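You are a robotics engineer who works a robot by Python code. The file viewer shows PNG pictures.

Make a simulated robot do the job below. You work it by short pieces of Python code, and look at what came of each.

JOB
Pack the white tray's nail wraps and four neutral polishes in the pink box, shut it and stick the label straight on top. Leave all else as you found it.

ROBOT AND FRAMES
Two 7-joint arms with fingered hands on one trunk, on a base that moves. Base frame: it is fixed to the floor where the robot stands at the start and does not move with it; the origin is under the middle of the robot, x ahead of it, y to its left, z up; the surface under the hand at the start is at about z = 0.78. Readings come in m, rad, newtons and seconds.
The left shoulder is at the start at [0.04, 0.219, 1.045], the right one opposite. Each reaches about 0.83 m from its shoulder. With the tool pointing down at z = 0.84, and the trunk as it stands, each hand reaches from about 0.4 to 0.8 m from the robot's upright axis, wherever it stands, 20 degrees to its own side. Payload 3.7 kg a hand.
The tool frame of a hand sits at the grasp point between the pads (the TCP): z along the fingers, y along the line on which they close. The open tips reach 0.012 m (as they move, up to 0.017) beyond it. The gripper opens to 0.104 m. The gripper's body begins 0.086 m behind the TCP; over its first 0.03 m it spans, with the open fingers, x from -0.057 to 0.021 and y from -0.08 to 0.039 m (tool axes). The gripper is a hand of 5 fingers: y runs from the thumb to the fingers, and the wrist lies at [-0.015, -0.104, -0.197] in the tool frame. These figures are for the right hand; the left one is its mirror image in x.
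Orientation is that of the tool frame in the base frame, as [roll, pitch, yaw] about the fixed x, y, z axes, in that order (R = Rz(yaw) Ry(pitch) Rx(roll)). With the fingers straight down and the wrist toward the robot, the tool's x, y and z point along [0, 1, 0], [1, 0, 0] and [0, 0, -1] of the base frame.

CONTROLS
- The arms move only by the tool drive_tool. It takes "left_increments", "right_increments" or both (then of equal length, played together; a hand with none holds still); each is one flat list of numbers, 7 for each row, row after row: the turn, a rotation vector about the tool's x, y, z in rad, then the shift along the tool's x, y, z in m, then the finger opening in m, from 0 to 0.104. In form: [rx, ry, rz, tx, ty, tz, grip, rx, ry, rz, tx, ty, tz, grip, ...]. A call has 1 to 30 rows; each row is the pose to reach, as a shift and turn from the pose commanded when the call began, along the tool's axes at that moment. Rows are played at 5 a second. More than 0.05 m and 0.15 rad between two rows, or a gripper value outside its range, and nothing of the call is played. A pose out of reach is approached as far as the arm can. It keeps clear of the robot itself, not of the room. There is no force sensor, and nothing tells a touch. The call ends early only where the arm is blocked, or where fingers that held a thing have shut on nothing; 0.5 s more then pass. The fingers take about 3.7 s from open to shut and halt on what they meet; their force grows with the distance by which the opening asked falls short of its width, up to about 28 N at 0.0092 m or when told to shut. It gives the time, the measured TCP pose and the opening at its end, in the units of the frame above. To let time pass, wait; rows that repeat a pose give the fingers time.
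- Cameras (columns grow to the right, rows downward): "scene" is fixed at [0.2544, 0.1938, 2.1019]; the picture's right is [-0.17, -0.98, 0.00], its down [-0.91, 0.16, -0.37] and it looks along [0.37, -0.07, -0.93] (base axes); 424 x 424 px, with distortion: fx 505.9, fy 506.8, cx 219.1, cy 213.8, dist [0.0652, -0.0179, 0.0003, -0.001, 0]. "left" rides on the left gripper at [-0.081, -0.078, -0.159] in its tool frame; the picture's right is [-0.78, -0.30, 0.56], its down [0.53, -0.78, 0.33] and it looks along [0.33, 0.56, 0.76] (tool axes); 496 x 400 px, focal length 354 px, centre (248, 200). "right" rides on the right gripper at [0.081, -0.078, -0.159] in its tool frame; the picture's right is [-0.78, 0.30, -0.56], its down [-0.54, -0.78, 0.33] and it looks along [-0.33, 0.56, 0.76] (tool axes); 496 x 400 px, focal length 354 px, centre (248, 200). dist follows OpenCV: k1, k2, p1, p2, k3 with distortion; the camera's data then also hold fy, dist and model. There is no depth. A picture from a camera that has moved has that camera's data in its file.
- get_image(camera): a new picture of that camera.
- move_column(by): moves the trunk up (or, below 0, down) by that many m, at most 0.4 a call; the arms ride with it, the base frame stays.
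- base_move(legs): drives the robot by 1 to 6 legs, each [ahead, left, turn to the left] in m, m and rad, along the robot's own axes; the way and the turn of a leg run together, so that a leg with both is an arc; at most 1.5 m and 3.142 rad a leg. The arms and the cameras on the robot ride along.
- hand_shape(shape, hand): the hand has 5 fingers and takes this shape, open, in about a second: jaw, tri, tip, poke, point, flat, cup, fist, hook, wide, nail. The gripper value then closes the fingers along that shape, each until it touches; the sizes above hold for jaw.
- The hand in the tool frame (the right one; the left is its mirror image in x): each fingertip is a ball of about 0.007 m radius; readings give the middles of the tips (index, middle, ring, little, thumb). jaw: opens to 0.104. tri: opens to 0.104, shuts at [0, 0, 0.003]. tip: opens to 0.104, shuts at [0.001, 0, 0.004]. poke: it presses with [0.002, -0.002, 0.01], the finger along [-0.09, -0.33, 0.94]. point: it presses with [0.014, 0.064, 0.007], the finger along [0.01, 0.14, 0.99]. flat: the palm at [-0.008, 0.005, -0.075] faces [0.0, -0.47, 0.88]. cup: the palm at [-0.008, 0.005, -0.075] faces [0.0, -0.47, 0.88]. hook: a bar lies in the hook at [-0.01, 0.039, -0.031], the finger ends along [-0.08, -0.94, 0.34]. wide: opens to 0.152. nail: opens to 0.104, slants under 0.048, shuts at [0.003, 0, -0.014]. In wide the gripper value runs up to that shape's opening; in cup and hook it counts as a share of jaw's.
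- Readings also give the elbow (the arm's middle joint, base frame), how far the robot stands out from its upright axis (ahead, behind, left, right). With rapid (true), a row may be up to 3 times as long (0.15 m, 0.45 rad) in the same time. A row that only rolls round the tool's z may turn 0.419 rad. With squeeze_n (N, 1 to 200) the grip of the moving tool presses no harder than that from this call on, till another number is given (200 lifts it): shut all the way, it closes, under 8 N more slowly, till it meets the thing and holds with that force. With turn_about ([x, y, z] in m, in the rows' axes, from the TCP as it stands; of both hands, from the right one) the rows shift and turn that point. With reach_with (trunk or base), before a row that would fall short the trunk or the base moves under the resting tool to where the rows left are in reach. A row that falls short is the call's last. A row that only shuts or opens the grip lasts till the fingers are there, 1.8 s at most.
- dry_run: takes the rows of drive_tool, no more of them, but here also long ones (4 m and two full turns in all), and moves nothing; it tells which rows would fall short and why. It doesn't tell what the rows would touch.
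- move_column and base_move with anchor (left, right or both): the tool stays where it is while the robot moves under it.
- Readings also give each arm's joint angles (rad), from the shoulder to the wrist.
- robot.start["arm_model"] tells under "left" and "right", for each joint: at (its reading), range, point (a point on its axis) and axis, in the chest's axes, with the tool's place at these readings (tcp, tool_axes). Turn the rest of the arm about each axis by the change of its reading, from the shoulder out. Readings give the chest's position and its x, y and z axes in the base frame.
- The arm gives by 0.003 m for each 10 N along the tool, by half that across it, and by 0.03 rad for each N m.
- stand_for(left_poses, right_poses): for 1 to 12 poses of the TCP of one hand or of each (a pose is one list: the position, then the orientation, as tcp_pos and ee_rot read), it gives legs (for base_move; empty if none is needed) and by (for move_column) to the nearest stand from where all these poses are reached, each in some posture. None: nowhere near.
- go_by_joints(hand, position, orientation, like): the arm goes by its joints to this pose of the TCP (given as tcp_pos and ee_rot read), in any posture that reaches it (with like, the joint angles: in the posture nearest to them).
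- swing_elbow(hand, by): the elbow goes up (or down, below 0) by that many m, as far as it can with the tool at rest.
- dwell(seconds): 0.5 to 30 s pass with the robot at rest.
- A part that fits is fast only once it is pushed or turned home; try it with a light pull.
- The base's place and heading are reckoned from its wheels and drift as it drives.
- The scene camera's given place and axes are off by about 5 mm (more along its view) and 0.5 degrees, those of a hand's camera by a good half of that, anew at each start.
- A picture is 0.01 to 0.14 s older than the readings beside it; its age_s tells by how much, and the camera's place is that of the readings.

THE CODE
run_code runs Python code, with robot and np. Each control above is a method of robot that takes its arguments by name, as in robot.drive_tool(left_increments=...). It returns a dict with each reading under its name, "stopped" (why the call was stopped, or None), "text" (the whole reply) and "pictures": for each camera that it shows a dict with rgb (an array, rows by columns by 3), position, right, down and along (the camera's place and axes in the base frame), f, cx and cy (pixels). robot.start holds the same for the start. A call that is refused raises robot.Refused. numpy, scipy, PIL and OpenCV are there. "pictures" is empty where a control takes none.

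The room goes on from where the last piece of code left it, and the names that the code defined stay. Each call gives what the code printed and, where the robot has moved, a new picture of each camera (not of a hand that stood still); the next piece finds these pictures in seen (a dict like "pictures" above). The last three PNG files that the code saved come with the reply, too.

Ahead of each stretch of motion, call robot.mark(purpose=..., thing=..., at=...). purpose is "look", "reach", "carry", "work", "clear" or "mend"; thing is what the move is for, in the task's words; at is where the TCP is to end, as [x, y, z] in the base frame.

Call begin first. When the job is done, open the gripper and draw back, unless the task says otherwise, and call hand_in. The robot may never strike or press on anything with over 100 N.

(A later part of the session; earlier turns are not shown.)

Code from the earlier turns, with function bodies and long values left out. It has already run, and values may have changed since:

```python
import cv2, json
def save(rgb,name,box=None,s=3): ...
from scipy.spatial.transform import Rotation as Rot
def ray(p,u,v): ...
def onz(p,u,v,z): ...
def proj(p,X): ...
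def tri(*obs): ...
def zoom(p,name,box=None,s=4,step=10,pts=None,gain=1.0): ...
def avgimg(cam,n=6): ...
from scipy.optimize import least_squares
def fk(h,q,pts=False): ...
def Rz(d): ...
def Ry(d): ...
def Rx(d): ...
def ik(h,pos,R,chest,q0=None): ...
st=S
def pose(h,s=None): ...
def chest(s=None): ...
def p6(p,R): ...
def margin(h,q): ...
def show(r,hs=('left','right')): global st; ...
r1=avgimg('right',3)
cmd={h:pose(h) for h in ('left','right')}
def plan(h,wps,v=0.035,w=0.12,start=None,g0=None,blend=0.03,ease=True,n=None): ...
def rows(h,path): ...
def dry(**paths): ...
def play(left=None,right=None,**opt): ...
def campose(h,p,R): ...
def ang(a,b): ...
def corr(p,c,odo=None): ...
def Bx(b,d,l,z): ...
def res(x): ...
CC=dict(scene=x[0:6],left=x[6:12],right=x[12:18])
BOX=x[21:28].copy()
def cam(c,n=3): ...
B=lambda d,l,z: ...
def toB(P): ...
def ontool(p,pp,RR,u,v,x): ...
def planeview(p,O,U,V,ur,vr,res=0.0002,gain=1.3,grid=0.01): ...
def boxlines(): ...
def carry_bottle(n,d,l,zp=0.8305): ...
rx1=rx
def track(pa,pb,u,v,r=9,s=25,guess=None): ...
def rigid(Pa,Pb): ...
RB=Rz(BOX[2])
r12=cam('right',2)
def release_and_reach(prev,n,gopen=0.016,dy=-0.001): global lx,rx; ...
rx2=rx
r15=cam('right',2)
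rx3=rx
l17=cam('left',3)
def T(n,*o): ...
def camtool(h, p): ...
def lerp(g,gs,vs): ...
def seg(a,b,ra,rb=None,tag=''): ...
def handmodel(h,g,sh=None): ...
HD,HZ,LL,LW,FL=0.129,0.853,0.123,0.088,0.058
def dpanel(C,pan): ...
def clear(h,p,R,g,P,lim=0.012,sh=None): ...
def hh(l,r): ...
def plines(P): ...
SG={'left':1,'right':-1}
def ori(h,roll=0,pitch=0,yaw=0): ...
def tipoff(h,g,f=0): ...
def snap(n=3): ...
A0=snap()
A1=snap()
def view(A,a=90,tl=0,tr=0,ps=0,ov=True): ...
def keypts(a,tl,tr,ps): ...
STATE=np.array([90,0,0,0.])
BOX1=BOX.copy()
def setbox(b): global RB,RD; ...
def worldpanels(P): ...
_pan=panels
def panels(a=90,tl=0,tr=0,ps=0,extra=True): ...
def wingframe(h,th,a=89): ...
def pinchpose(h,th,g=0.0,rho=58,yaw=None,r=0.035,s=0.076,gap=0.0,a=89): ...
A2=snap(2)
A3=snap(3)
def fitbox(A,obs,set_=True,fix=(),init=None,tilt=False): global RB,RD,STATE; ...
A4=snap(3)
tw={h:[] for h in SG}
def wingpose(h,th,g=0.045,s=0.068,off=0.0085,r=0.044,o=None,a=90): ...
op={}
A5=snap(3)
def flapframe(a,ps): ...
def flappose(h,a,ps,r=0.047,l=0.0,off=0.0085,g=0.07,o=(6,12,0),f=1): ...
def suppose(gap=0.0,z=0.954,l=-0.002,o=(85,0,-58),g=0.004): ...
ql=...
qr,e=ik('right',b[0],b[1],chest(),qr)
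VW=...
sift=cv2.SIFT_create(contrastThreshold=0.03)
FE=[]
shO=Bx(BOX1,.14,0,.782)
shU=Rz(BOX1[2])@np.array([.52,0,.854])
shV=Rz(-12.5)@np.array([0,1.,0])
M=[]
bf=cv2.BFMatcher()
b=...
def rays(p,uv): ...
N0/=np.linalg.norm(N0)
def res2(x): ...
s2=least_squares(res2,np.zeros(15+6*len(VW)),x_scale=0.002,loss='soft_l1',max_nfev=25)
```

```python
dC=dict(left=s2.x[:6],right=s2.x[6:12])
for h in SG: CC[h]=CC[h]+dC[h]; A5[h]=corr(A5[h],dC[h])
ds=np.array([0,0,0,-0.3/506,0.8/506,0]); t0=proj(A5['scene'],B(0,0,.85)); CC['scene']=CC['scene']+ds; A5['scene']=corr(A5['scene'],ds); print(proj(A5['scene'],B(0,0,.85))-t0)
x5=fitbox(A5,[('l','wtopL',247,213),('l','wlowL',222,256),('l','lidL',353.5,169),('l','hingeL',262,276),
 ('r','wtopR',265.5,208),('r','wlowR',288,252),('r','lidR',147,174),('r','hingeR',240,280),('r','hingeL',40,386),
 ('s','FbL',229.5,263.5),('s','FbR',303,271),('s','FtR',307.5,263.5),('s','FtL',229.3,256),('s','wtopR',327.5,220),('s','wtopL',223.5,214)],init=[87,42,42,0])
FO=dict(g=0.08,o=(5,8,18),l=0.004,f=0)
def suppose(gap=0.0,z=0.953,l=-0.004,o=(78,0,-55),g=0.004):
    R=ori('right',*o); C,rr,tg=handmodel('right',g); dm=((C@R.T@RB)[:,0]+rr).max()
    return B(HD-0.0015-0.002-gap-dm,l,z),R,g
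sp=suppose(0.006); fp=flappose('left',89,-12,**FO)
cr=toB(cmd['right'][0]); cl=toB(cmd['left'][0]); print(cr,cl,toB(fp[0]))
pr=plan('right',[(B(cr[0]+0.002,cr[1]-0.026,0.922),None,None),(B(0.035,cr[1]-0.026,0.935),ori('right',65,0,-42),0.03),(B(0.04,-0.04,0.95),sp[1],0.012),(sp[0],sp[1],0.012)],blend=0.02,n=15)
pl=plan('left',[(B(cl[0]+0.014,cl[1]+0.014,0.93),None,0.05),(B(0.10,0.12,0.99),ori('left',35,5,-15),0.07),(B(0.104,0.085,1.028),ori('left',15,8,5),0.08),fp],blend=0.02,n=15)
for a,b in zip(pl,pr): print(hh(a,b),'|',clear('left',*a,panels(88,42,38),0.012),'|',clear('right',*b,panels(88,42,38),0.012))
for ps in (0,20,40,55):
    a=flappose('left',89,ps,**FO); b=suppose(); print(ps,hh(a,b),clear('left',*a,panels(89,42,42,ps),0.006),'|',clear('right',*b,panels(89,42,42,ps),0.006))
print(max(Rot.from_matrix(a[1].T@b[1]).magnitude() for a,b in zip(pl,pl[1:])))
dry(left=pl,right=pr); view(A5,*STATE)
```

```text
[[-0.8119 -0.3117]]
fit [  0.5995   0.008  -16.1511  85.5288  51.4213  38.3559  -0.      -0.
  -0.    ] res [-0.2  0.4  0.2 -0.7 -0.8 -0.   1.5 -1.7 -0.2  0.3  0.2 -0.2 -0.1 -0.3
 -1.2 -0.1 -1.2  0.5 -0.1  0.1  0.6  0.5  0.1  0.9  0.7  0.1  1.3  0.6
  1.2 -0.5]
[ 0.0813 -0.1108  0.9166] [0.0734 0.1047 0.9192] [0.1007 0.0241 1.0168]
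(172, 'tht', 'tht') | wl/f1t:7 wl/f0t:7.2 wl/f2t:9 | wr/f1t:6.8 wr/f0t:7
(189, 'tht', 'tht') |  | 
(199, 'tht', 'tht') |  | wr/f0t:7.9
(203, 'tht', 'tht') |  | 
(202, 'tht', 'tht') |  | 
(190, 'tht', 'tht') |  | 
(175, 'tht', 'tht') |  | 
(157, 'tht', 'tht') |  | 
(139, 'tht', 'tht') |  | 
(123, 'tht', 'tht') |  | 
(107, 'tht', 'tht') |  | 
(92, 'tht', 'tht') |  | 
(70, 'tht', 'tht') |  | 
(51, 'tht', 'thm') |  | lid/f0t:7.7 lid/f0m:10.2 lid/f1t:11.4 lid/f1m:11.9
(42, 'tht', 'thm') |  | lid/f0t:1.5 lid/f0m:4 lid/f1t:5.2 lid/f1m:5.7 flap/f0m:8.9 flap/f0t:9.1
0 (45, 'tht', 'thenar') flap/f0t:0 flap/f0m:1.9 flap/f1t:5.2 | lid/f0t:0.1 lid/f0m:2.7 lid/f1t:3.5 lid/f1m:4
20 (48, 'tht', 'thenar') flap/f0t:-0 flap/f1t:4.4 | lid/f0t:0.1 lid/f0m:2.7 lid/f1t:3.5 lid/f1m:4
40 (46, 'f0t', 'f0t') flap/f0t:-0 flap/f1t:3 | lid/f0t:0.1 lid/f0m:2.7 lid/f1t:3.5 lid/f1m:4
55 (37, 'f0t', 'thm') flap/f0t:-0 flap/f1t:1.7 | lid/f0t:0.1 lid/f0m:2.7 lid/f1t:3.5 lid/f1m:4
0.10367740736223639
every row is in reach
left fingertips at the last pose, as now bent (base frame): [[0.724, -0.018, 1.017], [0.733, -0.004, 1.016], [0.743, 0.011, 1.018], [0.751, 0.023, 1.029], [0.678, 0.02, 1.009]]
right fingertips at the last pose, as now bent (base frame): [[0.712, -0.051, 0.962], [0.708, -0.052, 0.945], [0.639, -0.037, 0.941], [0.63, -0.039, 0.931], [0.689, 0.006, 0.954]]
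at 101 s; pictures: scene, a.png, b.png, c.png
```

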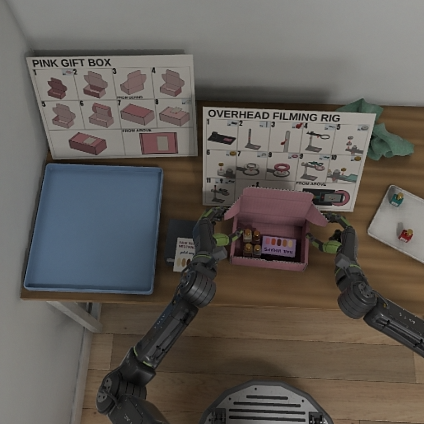

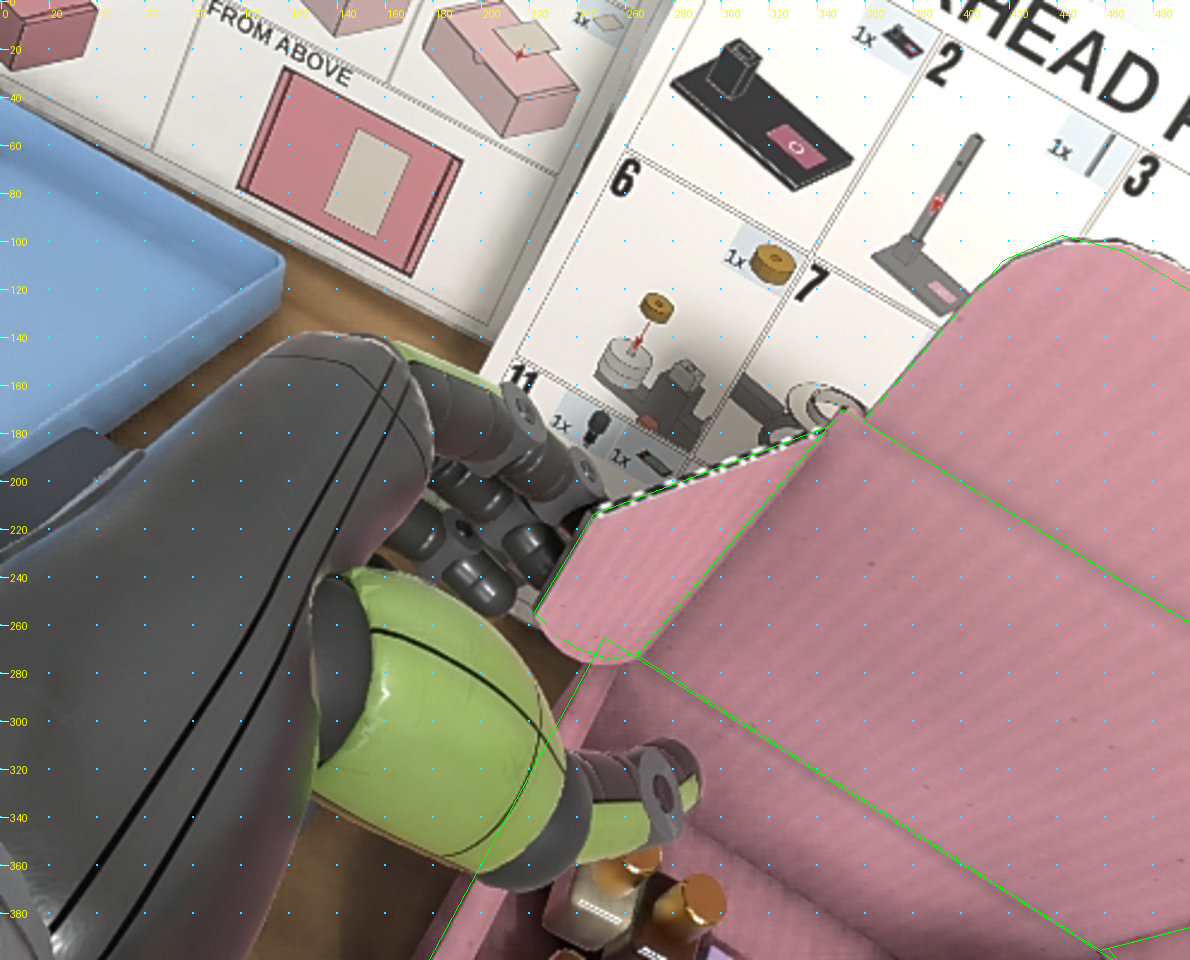

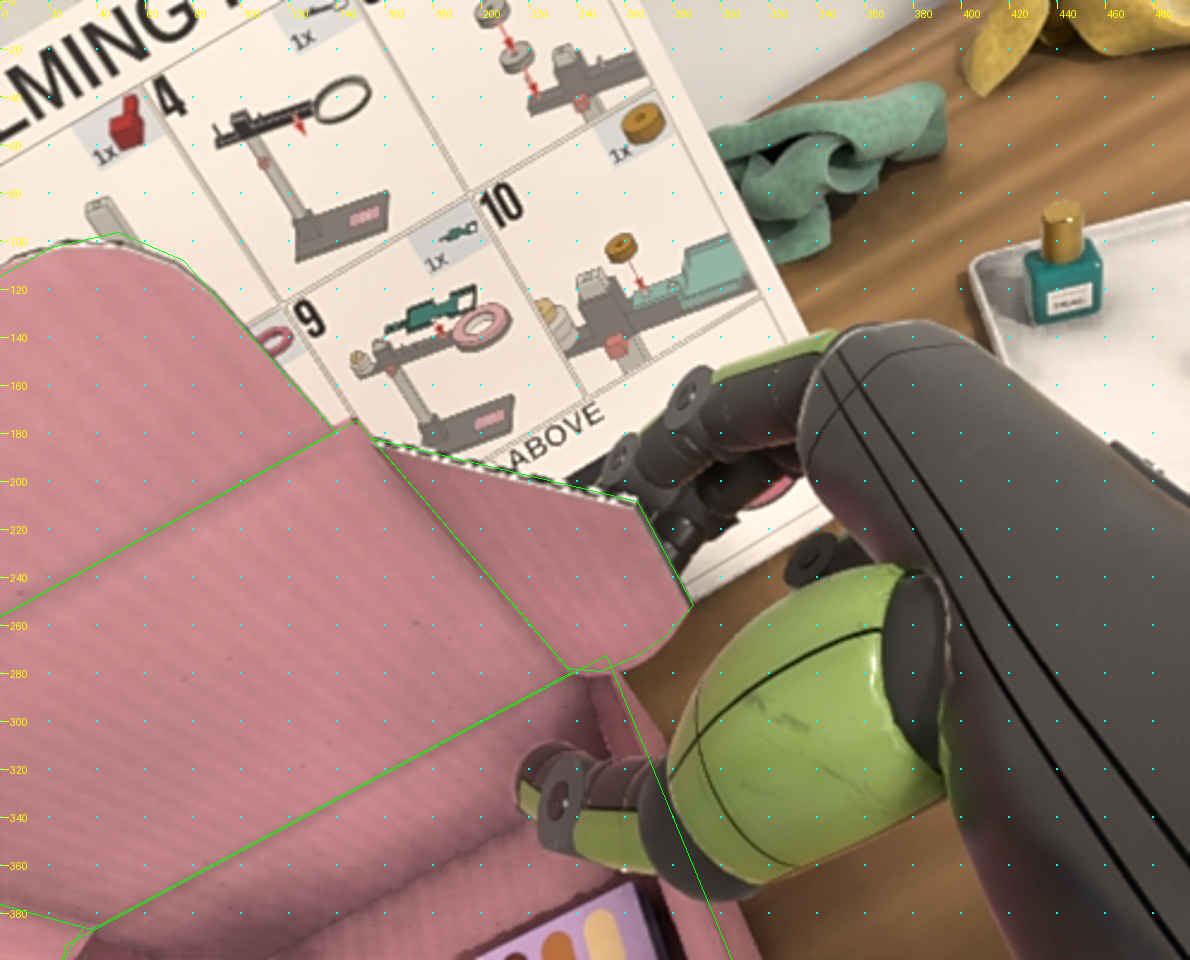

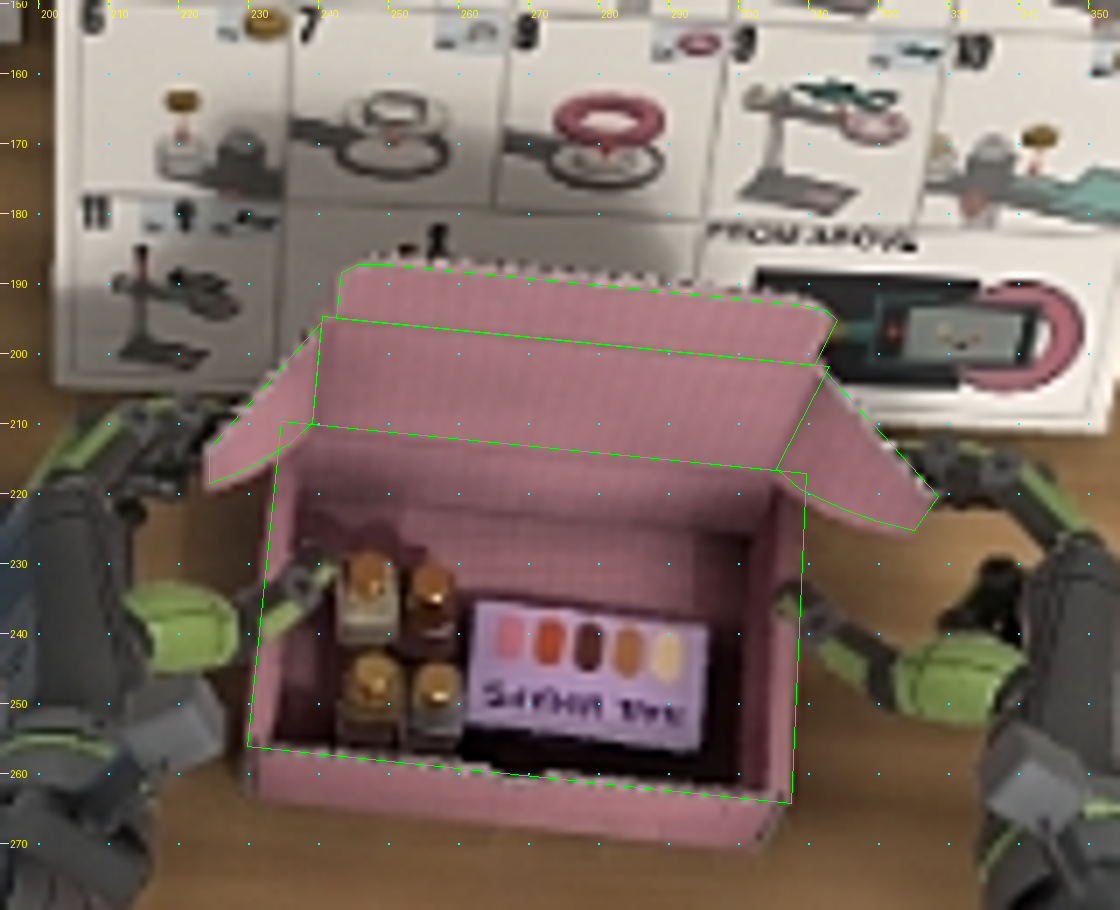

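```python
sp=suppose(0.008,g=0.0)
pr=plan('right',[(B(cr[0]+0.002,cr[1]-0.028,0.922),None,None),(B(0.035,cr[1]-0.028,0.935),ori('right',65,0,-42),0.03),(B(0.04,-0.04,0.95),sp[1],0.0),(sp[0],sp[1],0.0)],blend=0.02,n=15)
robot.mark(purpose='reach',thing='pink box front flap',at=list(fp[0]))
play(left=pl,right=pr)
A6=snap(3); view(A6,*STATE); print(st['left_fingertips'],st['right_fingertips'])
```

```text
t 104.8 stopped: None
  left [0.7024, 0.0038, 1.0181] [3.0, 0.09, 0.977] gap 0.0821 q [1.253, 0.454, -0.925, 1.587, 0.904, -1.339, 0.565]
  right [0.697, -0.0251, 0.9547] [3.138, -1.364, 0.334] gap 0.0 q [0.719, 0.112, -1.089, 1.642, -0.625, -1.358, 2.681]
   err left [-0.0006  0.0007  0.0013] [-0.2 -0.   0.1]
   err right [ 0.0009 -0.0009  0.0017] [ 0.  -0.2  0.1]
[[-0.0068, 0.0474, 0.0037], [0.0105, 0.046, 0.004], [0.0272, 0.0477, 0.0005], [0.0419, 0.0448, -0.0134], [0.0, -0.0482, 0.0027]] [[0.0086, 0.0002, 0.0029], [-0.0085, 0.0021, 0.0035], [-0.0252, -0.0072, -0.0604], [-0.0367, -0.0074, -0.0673], [0.0001, -0.0067, 0.0026]]
at 105 s; pictures: scene, right, left, a.png, b.png, c.png
```

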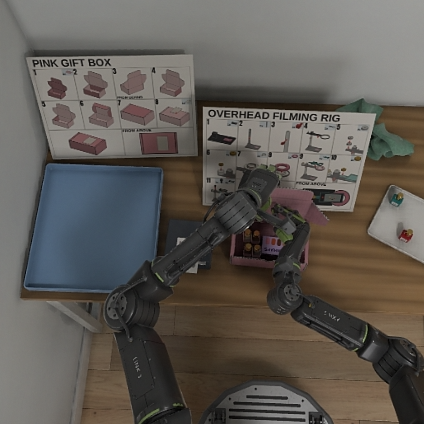

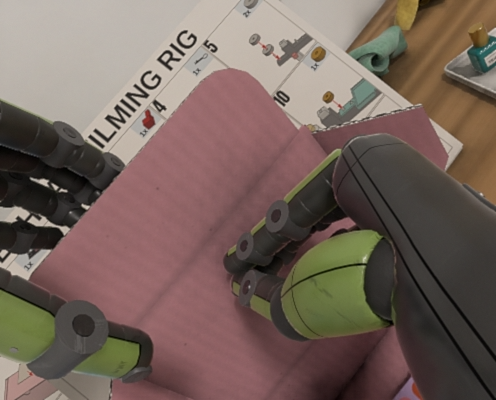

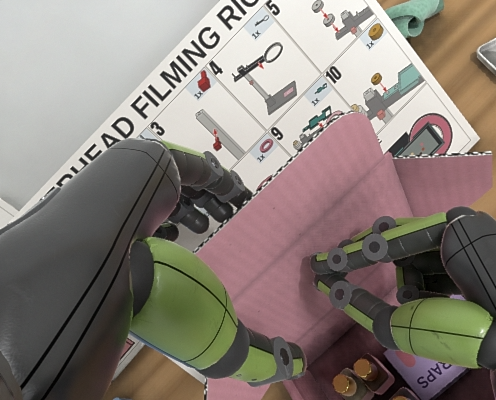

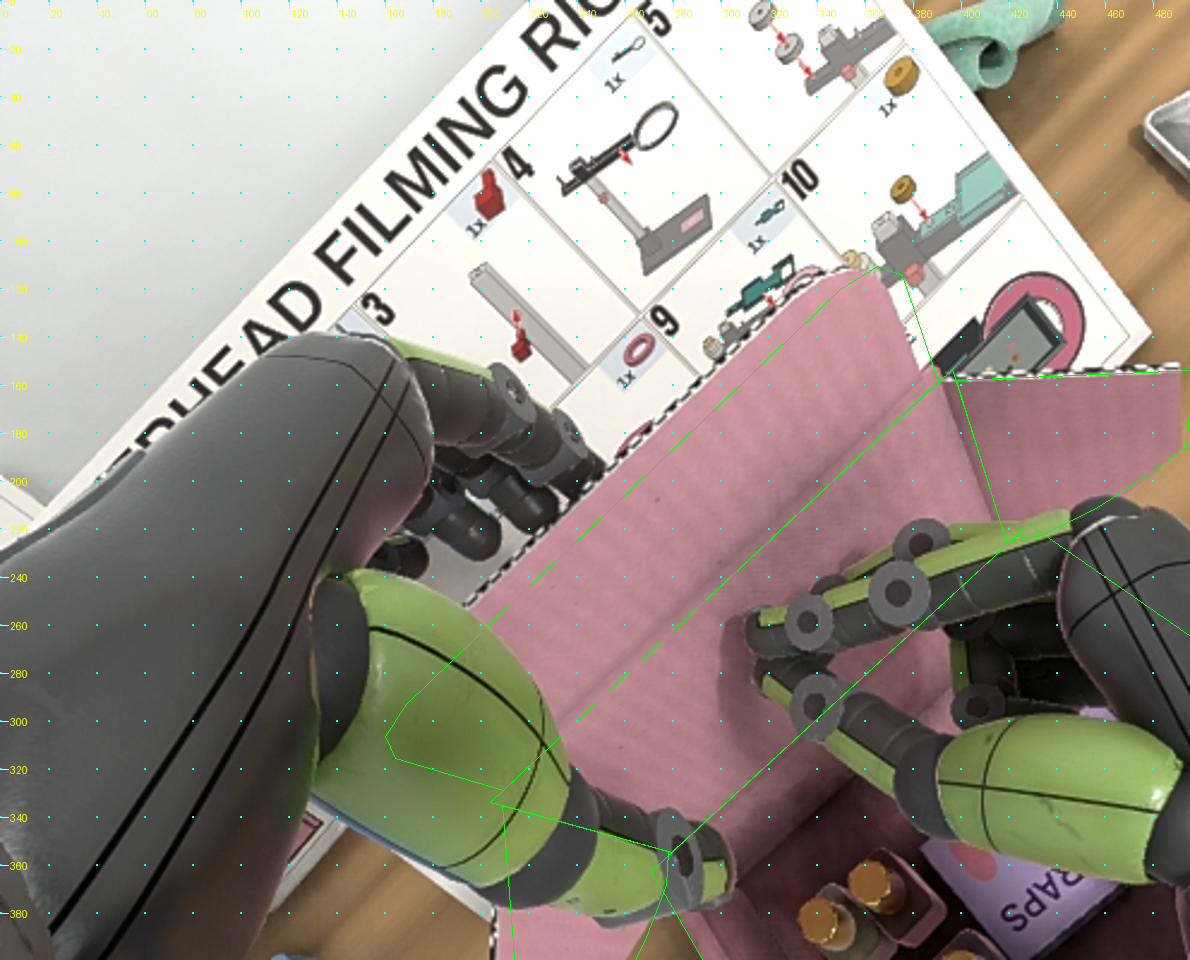

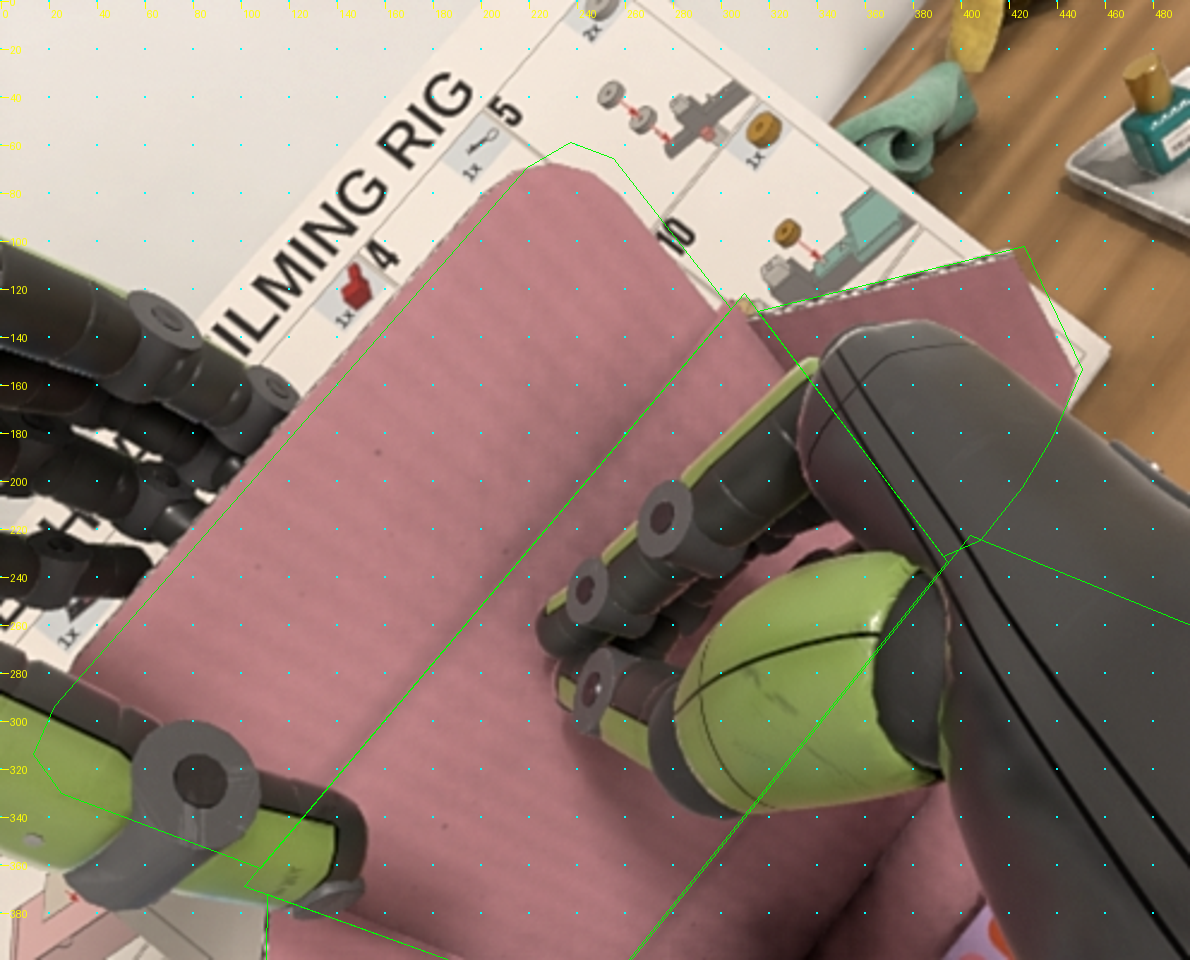

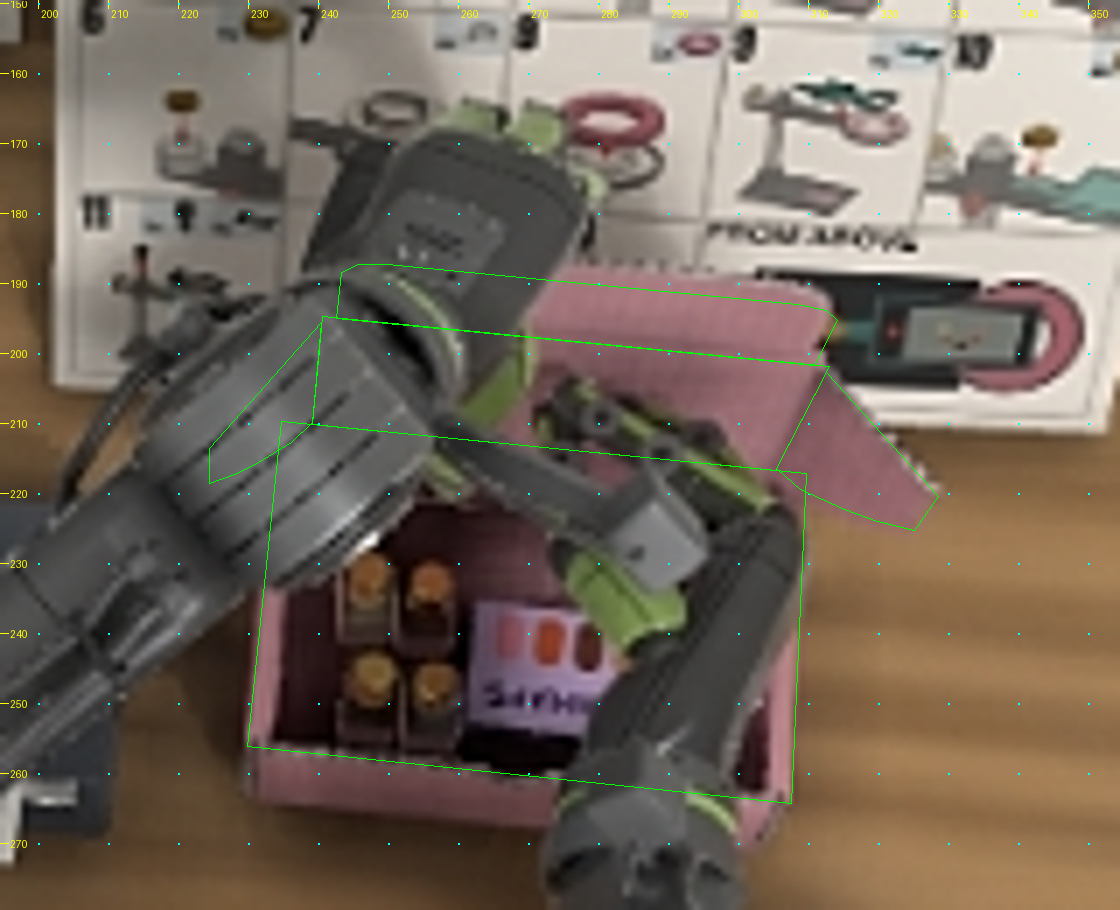

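```python
x6=fitbox(A6,[('l','wtopR',491.5,152.5),('l','lidR',391,152),('l','wlowR',491,187),
 ('r','wtopR',421.5,104),('r','lidR',306,124),('r','wrootL-wtopL',110.5,390),('l','wrootL-wtopL',205,390),
 ('s','FbL',229.5,263.5),('s','FbR',303,271),('s','FtR',307.5,263.5),('s','FtL',229.3,256),('s','wtopR',327.5,219.5)])
T('speck flap',(A6['left'],273.3,207.5),(A6['right'],156.7,188.3)); T('lidR',(A6['left'],391,152),(A6['right'],306,124))
def tips(h): p,R=pose(h); return toB(p+np.array(st[h+'_fingertips'])@R.T)
print(tips('right'),tips('left'))
sp=suppose(0.000,g=0.0,z=0.9525)
FO=dict(g=0.08,o=(5,8,15),l=0.002,f=0)
pl=[flappose('left',88,ps,**FO) for ps in (-3,3,11,20,30,40,50,58)]
robot.mark(purpose='work',thing='pink box front flap',at=list(flappose('left',88,120,**FO)[0]))
play(left=pl,right=[sp])
A7=snap(3); view(A7,88,50,38,55); print(st['left_fingertips'],st['right_fingertips'])
```

```text
fit [  0.6004   0.0084 -15.796   86.0138  43.5065  39.0478  -0.       0.
  -0.    ] res [ 0.2  0.7  0.4  0.2 -0.3 -0.4 -0.1 -0.  -0.5 -0.9 -2.   0.2 -0.4  0.
  0.3 -0.2 -0.2  0.2  0.4 -0.   0.5  0.2]
speck flap [ 0.1218 -0.007   1.0164] [0.0004, 0.0004]
lidR [ 0.1228 -0.0888  0.9741] [0.0001, 0.0001]
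[[ 0.106  -0.0035  0.9625]
 [ 0.1046 -0.0067  0.9457]
 [ 0.0451 -0.0367  0.9424]
 [ 0.0375 -0.0417  0.9326]
 [ 0.1003  0.001   0.9543]] [[0.1424 0.0023 1.0217]
 [0.1465 0.0191 1.0197]
 [0.153  0.0348 1.0219]
 [0.1533 0.0514 1.0338]
 [0.0542 0.0373 1.0087]]
t 106.9 stopped: None
  left [0.6497, 0.0165, 1.0035] [2.992, 0.094, 1.036] gap 0.082 q [1.185, 0.538, -0.944, 1.859, 0.827, -1.426, 0.782]
  right [0.7035, -0.0254, 0.9538] [3.139, -1.359, 0.339] gap 0.0 q [0.726, 0.105, -1.082, 1.613, -0.62, -1.333, 2.683]
   err left [0.0017 0.001  0.0004] [-0.6 -0.3  0.2]
   err right [-0.0014 -0.0001  0.0013] [-0.1  0.1  0.1]
[[-0.0068, 0.0492, 0.0053], [0.0105, 0.046, 0.004], [0.0272, 0.0477, 0.0005], [0.0419, 0.0448, -0.0134], [0.0, -0.0482, 0.0027]] [[0.0068, -0.0028, 0.0018], [-0.0093, 0.0013, 0.0034], [-0.0238, -0.0058, -0.0616], [-0.0367, -0.0074, -0.0673], [-0.0019, -0.0094, 0.0014]]
at 107 s; pictures: scene, right, left, a.png, b.png, c.png
```

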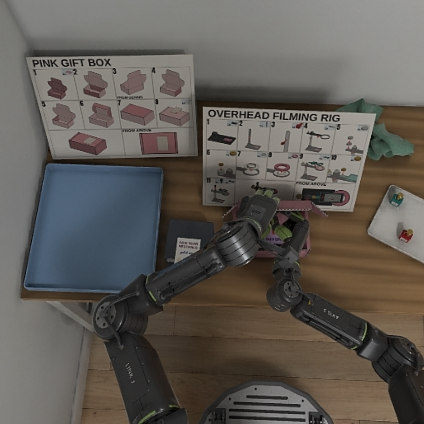

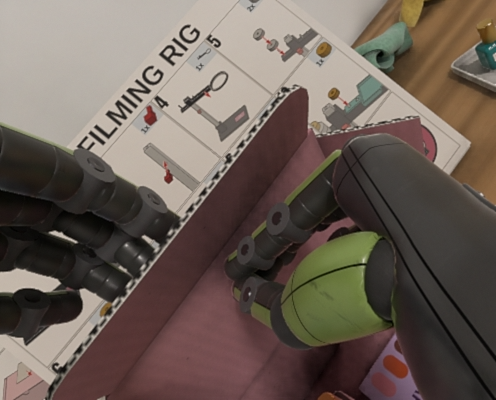

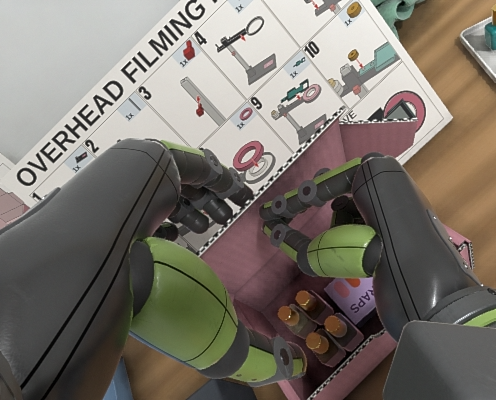

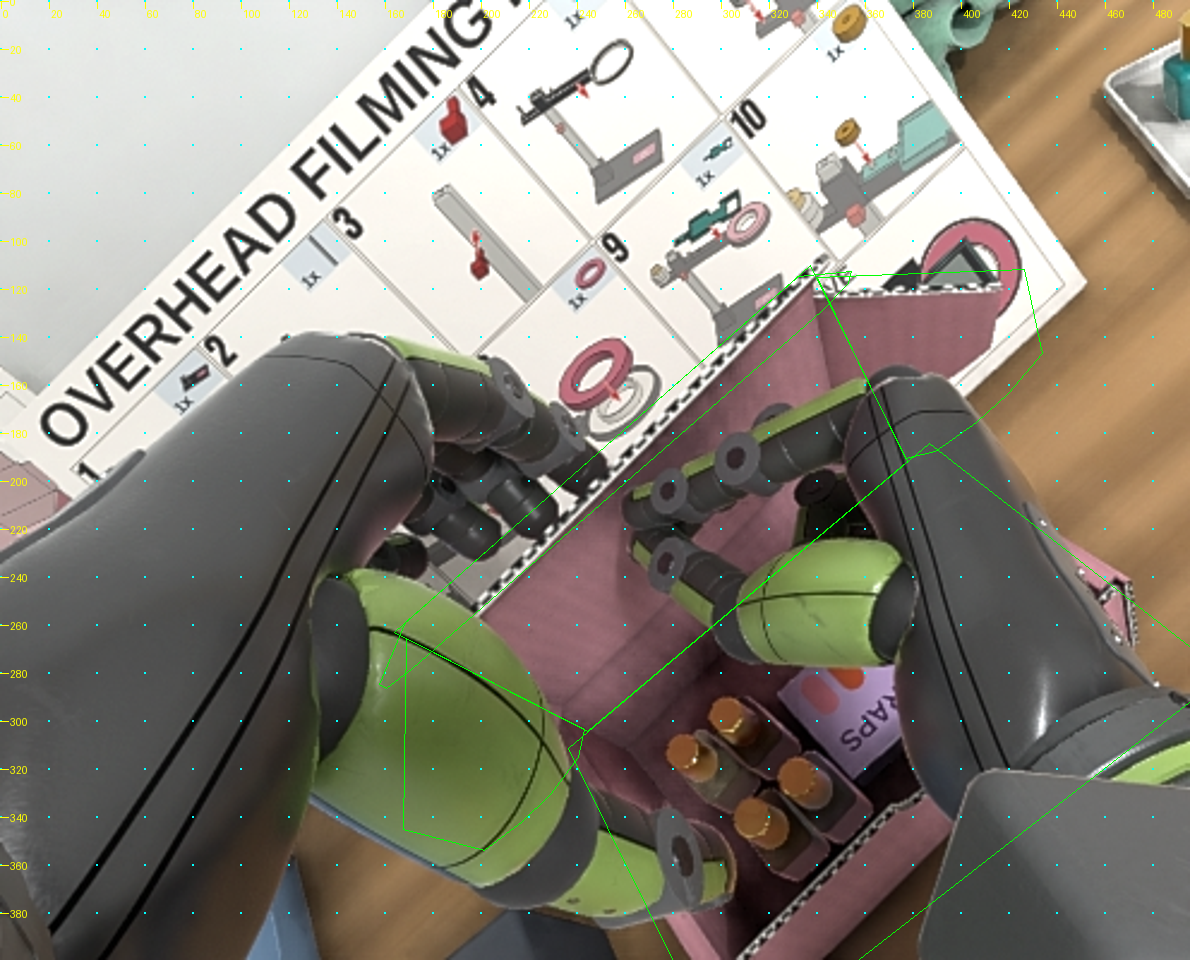

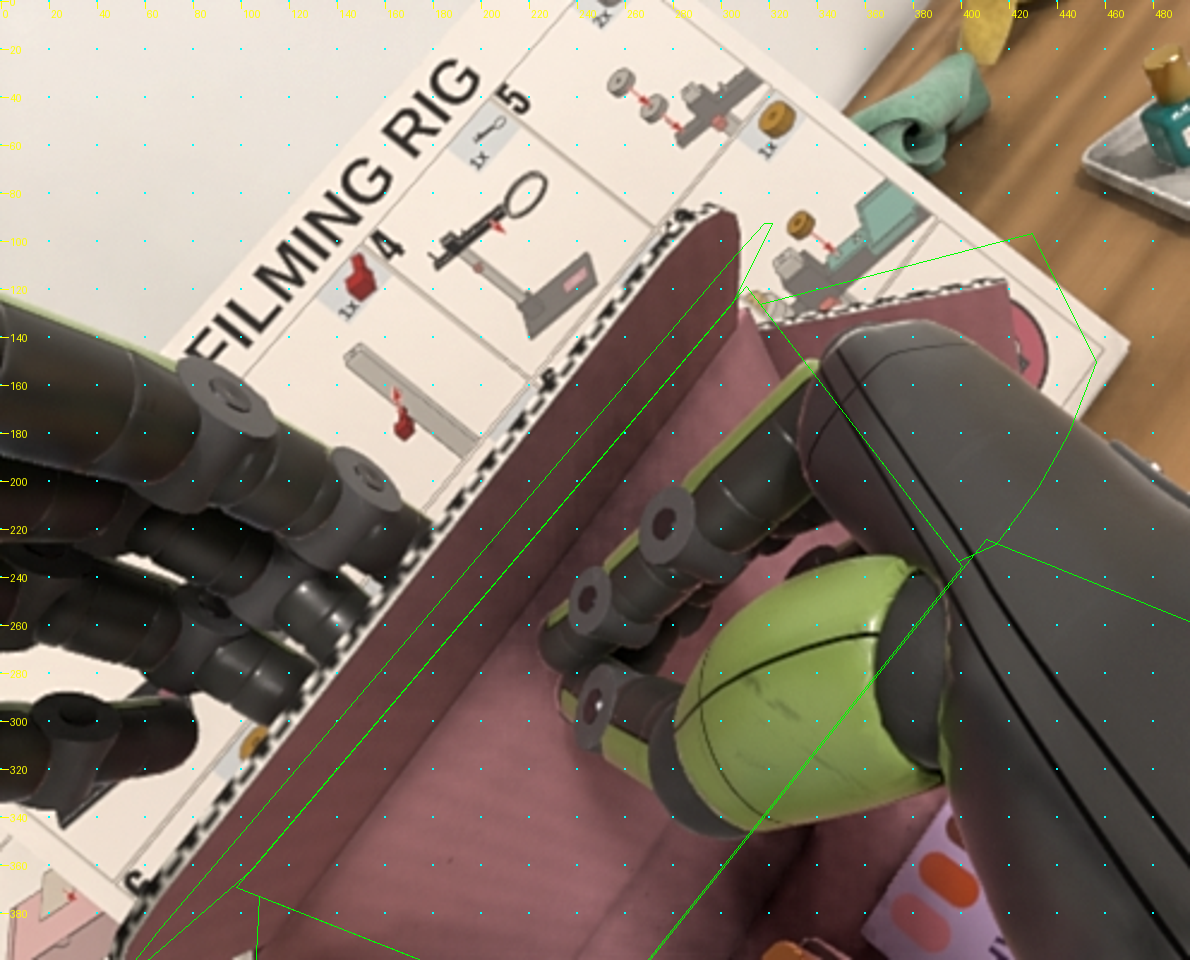

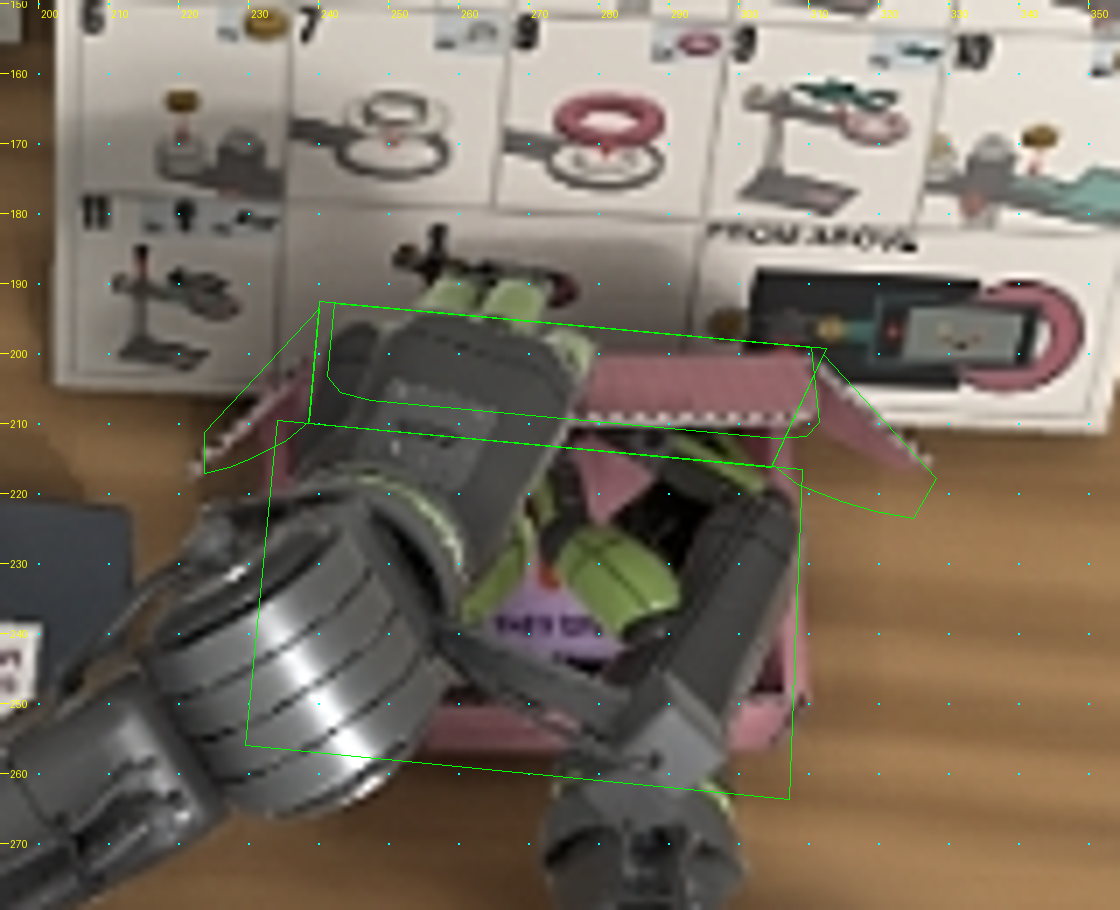

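```python
BOX6=BOX.copy()
x7=fitbox(A7,[('l','wtopR',417,120),('l','wlowR',412.5,144),('l','ftopL-ftopR',200,252),('l','ftopL-ftopR',325,121),('l','FiL-FiR',310,397),('l','FiL-FiR',360,346),('l','FtR',471,242),('l','iBL',261,311),
 ('r','wtopR',419,117),('r','lidR',311,128),('r','wrootL-wtopL',103,398),('r','ftopL-ftopR',70,360),('r','ftopL-ftopR',270,101),
 ('s','FbL-FbR',256,256.5),('s','FbR',305,256.7),('s','FtR',310,249.5),('s','wtopR',328,216),('s','wtopL',222,217)],init=[72,44,39,33],tilt=True)
print(tips('right'),tips('left'))
for u,v in [(204,203),(351,209),(375,114)]: print(u,v,track(A1['scene'],A7['scene'],u,v,5,5))
shB=[toB([0.8105,0.1503,.782]),toB([0.7185,-0.2608,.782])]; print(shB)
view(A7,*STATE)
```

```text
fit [ 0.6279 -0.0048 -9.5628 72.2871 43.9488 40.5034 20.9446 -3.1324  0.0068] res [-0.6 -0.1 -1.4  0.2  0.9 -0.2  0.4  0.2  0.3  0.2 -1.2  0.8  0.4 -0.6
  0.  -1.2  1.2  0.5 -1.3 -0.3  0.6 -0.3 -0.3  0.6 -2.3 -0.1 -0.6  0.9]
[[ 0.0794 -0.0038  0.9601]
 [ 0.0798 -0.0083  0.944 ]
 [ 0.018  -0.0342  0.9435]
 [ 0.01   -0.0368  0.9321]
 [ 0.0743  0.0009  0.9516]] [[ 0.0617  0.0007  1.0062]
 [ 0.0648  0.018   1.0054]
 [ 0.072   0.0334  1.0075]
 [ 0.0731  0.05    1.0194]
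 [-0.0265  0.0407  0.9937]]
204 203 (204.25, 198.0, 0.59)
351 209 (356.0, 208.75, 0.36)
375 114 (375.0, 114.0, 1.0)
[array([0.1543, 0.1832, 0.782 ]), array([ 0.1318, -0.2374,  0.782 ])]
at 107 s; pictures: a.png, b.png, c.png
```

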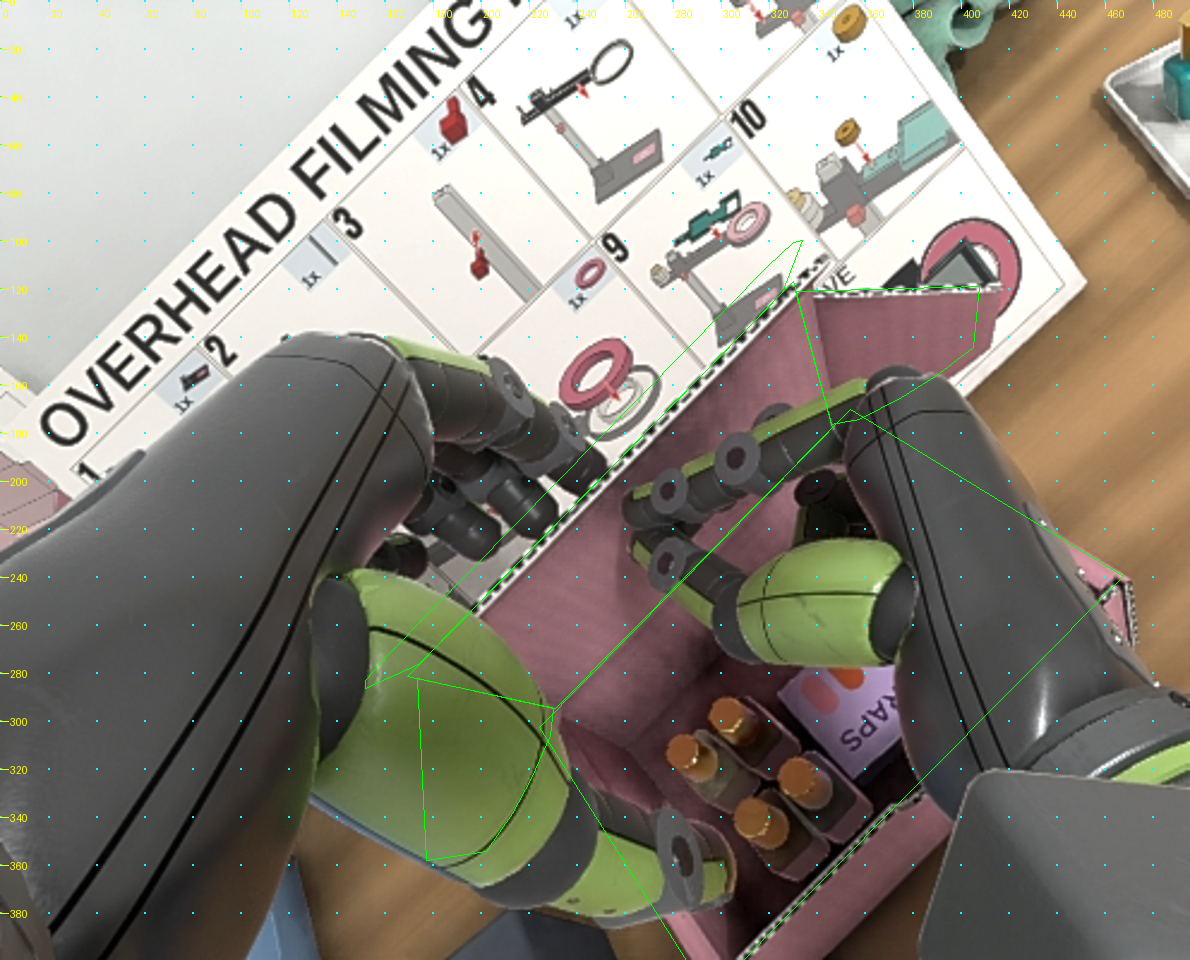

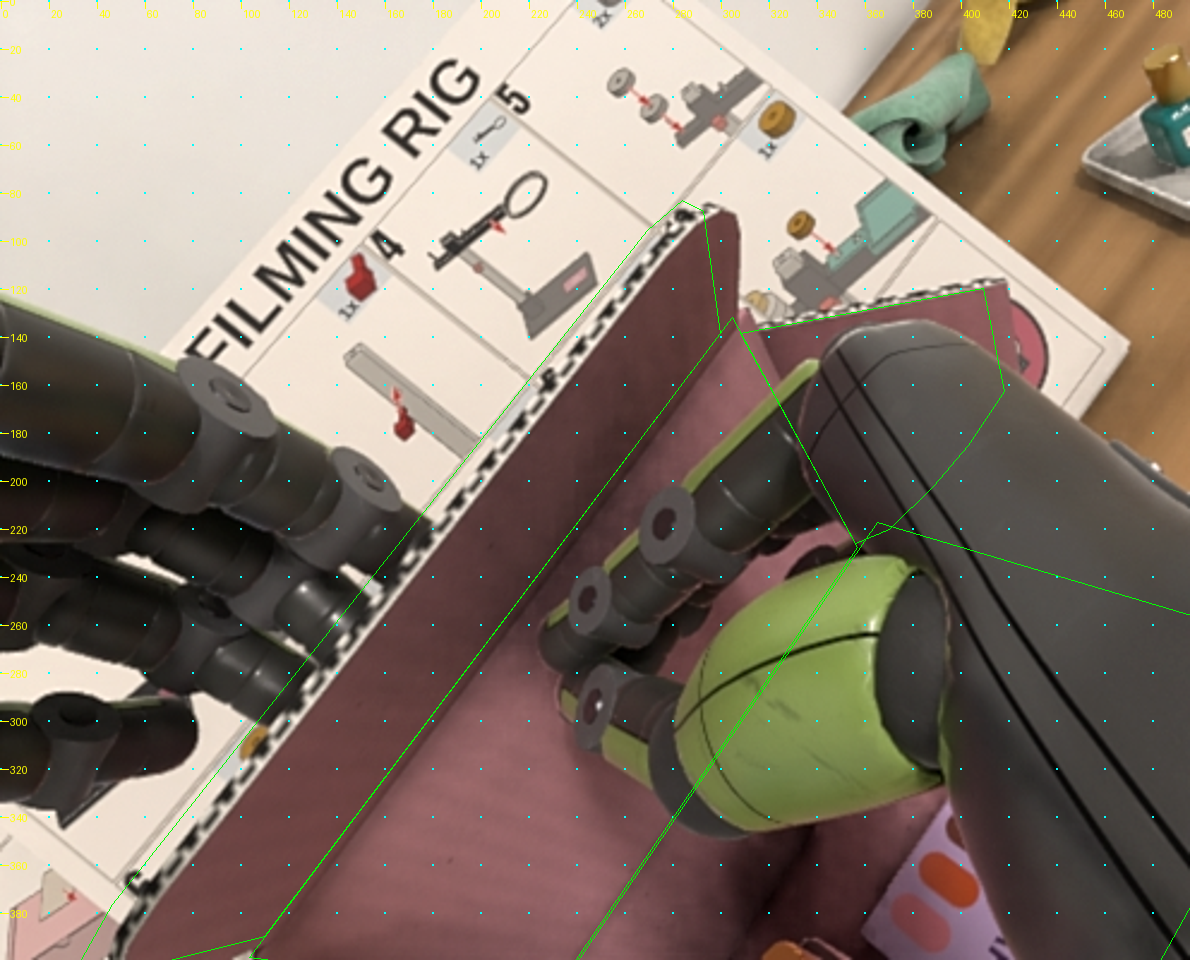

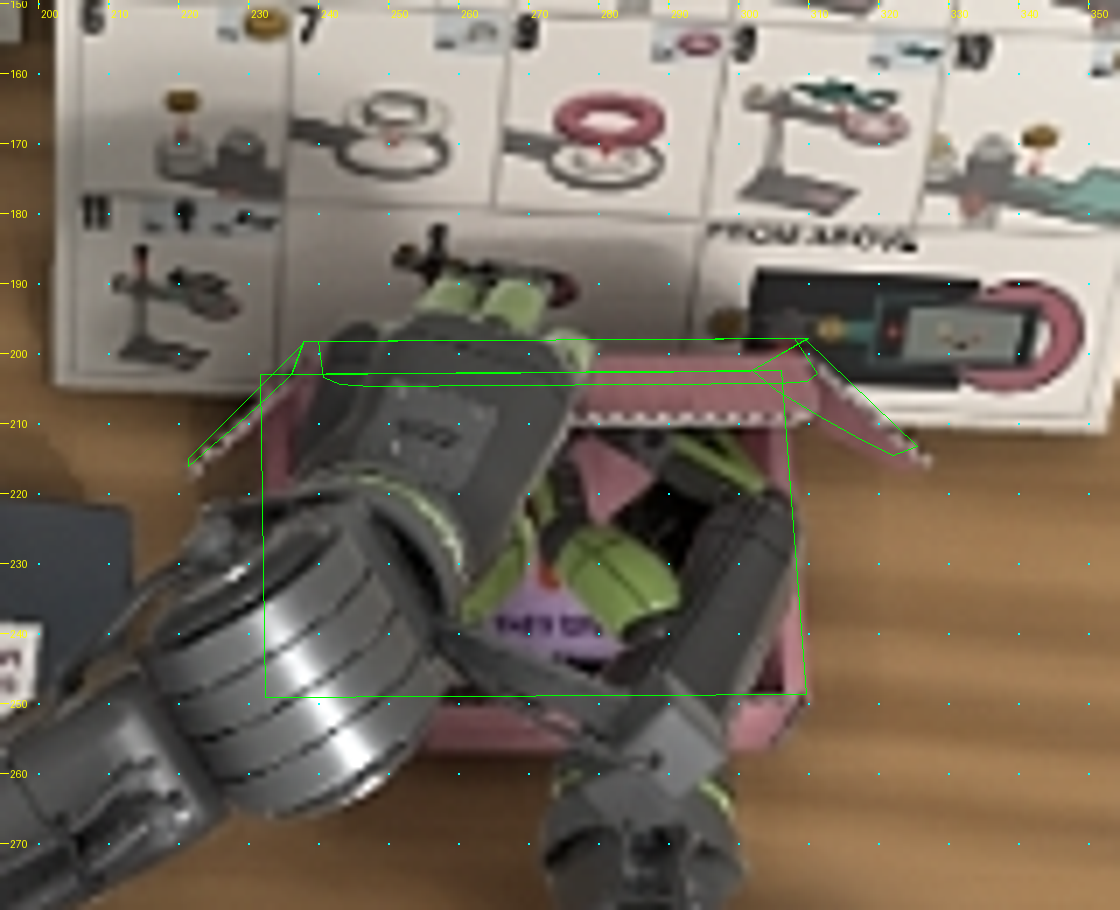

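```python
Rl=cmd['left'][1]; to=Rl@tipoff('left',0.08)
pl=[(B(d,l,z)-to,Rl,0.08) for d,l,z in [(0.067,0.0005,1.010),(0.08,0.0,1.016),(0.095,-0.001,1.020),(0.112,-0.002,1.023),(0.128,-0.003,1.024),(0.137,-0.003,1.024)]]
robot.mark(purpose='mend',thing='pink box lid',at=list(pl[-1][0]))
play(left=pl)
A8=snap(3); view(A8,82,44,40,8)
```

```text
t 108.8 stopped: None
  left [0.724, -0.0002, 1.0185] [2.999, 0.094, 1.035] gap 0.0827 q [1.283, 0.41, -0.937, 1.487, 0.874, -1.328, 0.576]
   err left [-0.0006  0.0011 -0.0018] [-0.4  0.1  0.1]
at 109 s; pictures: scene, left, a.png, b.png, c.png
```

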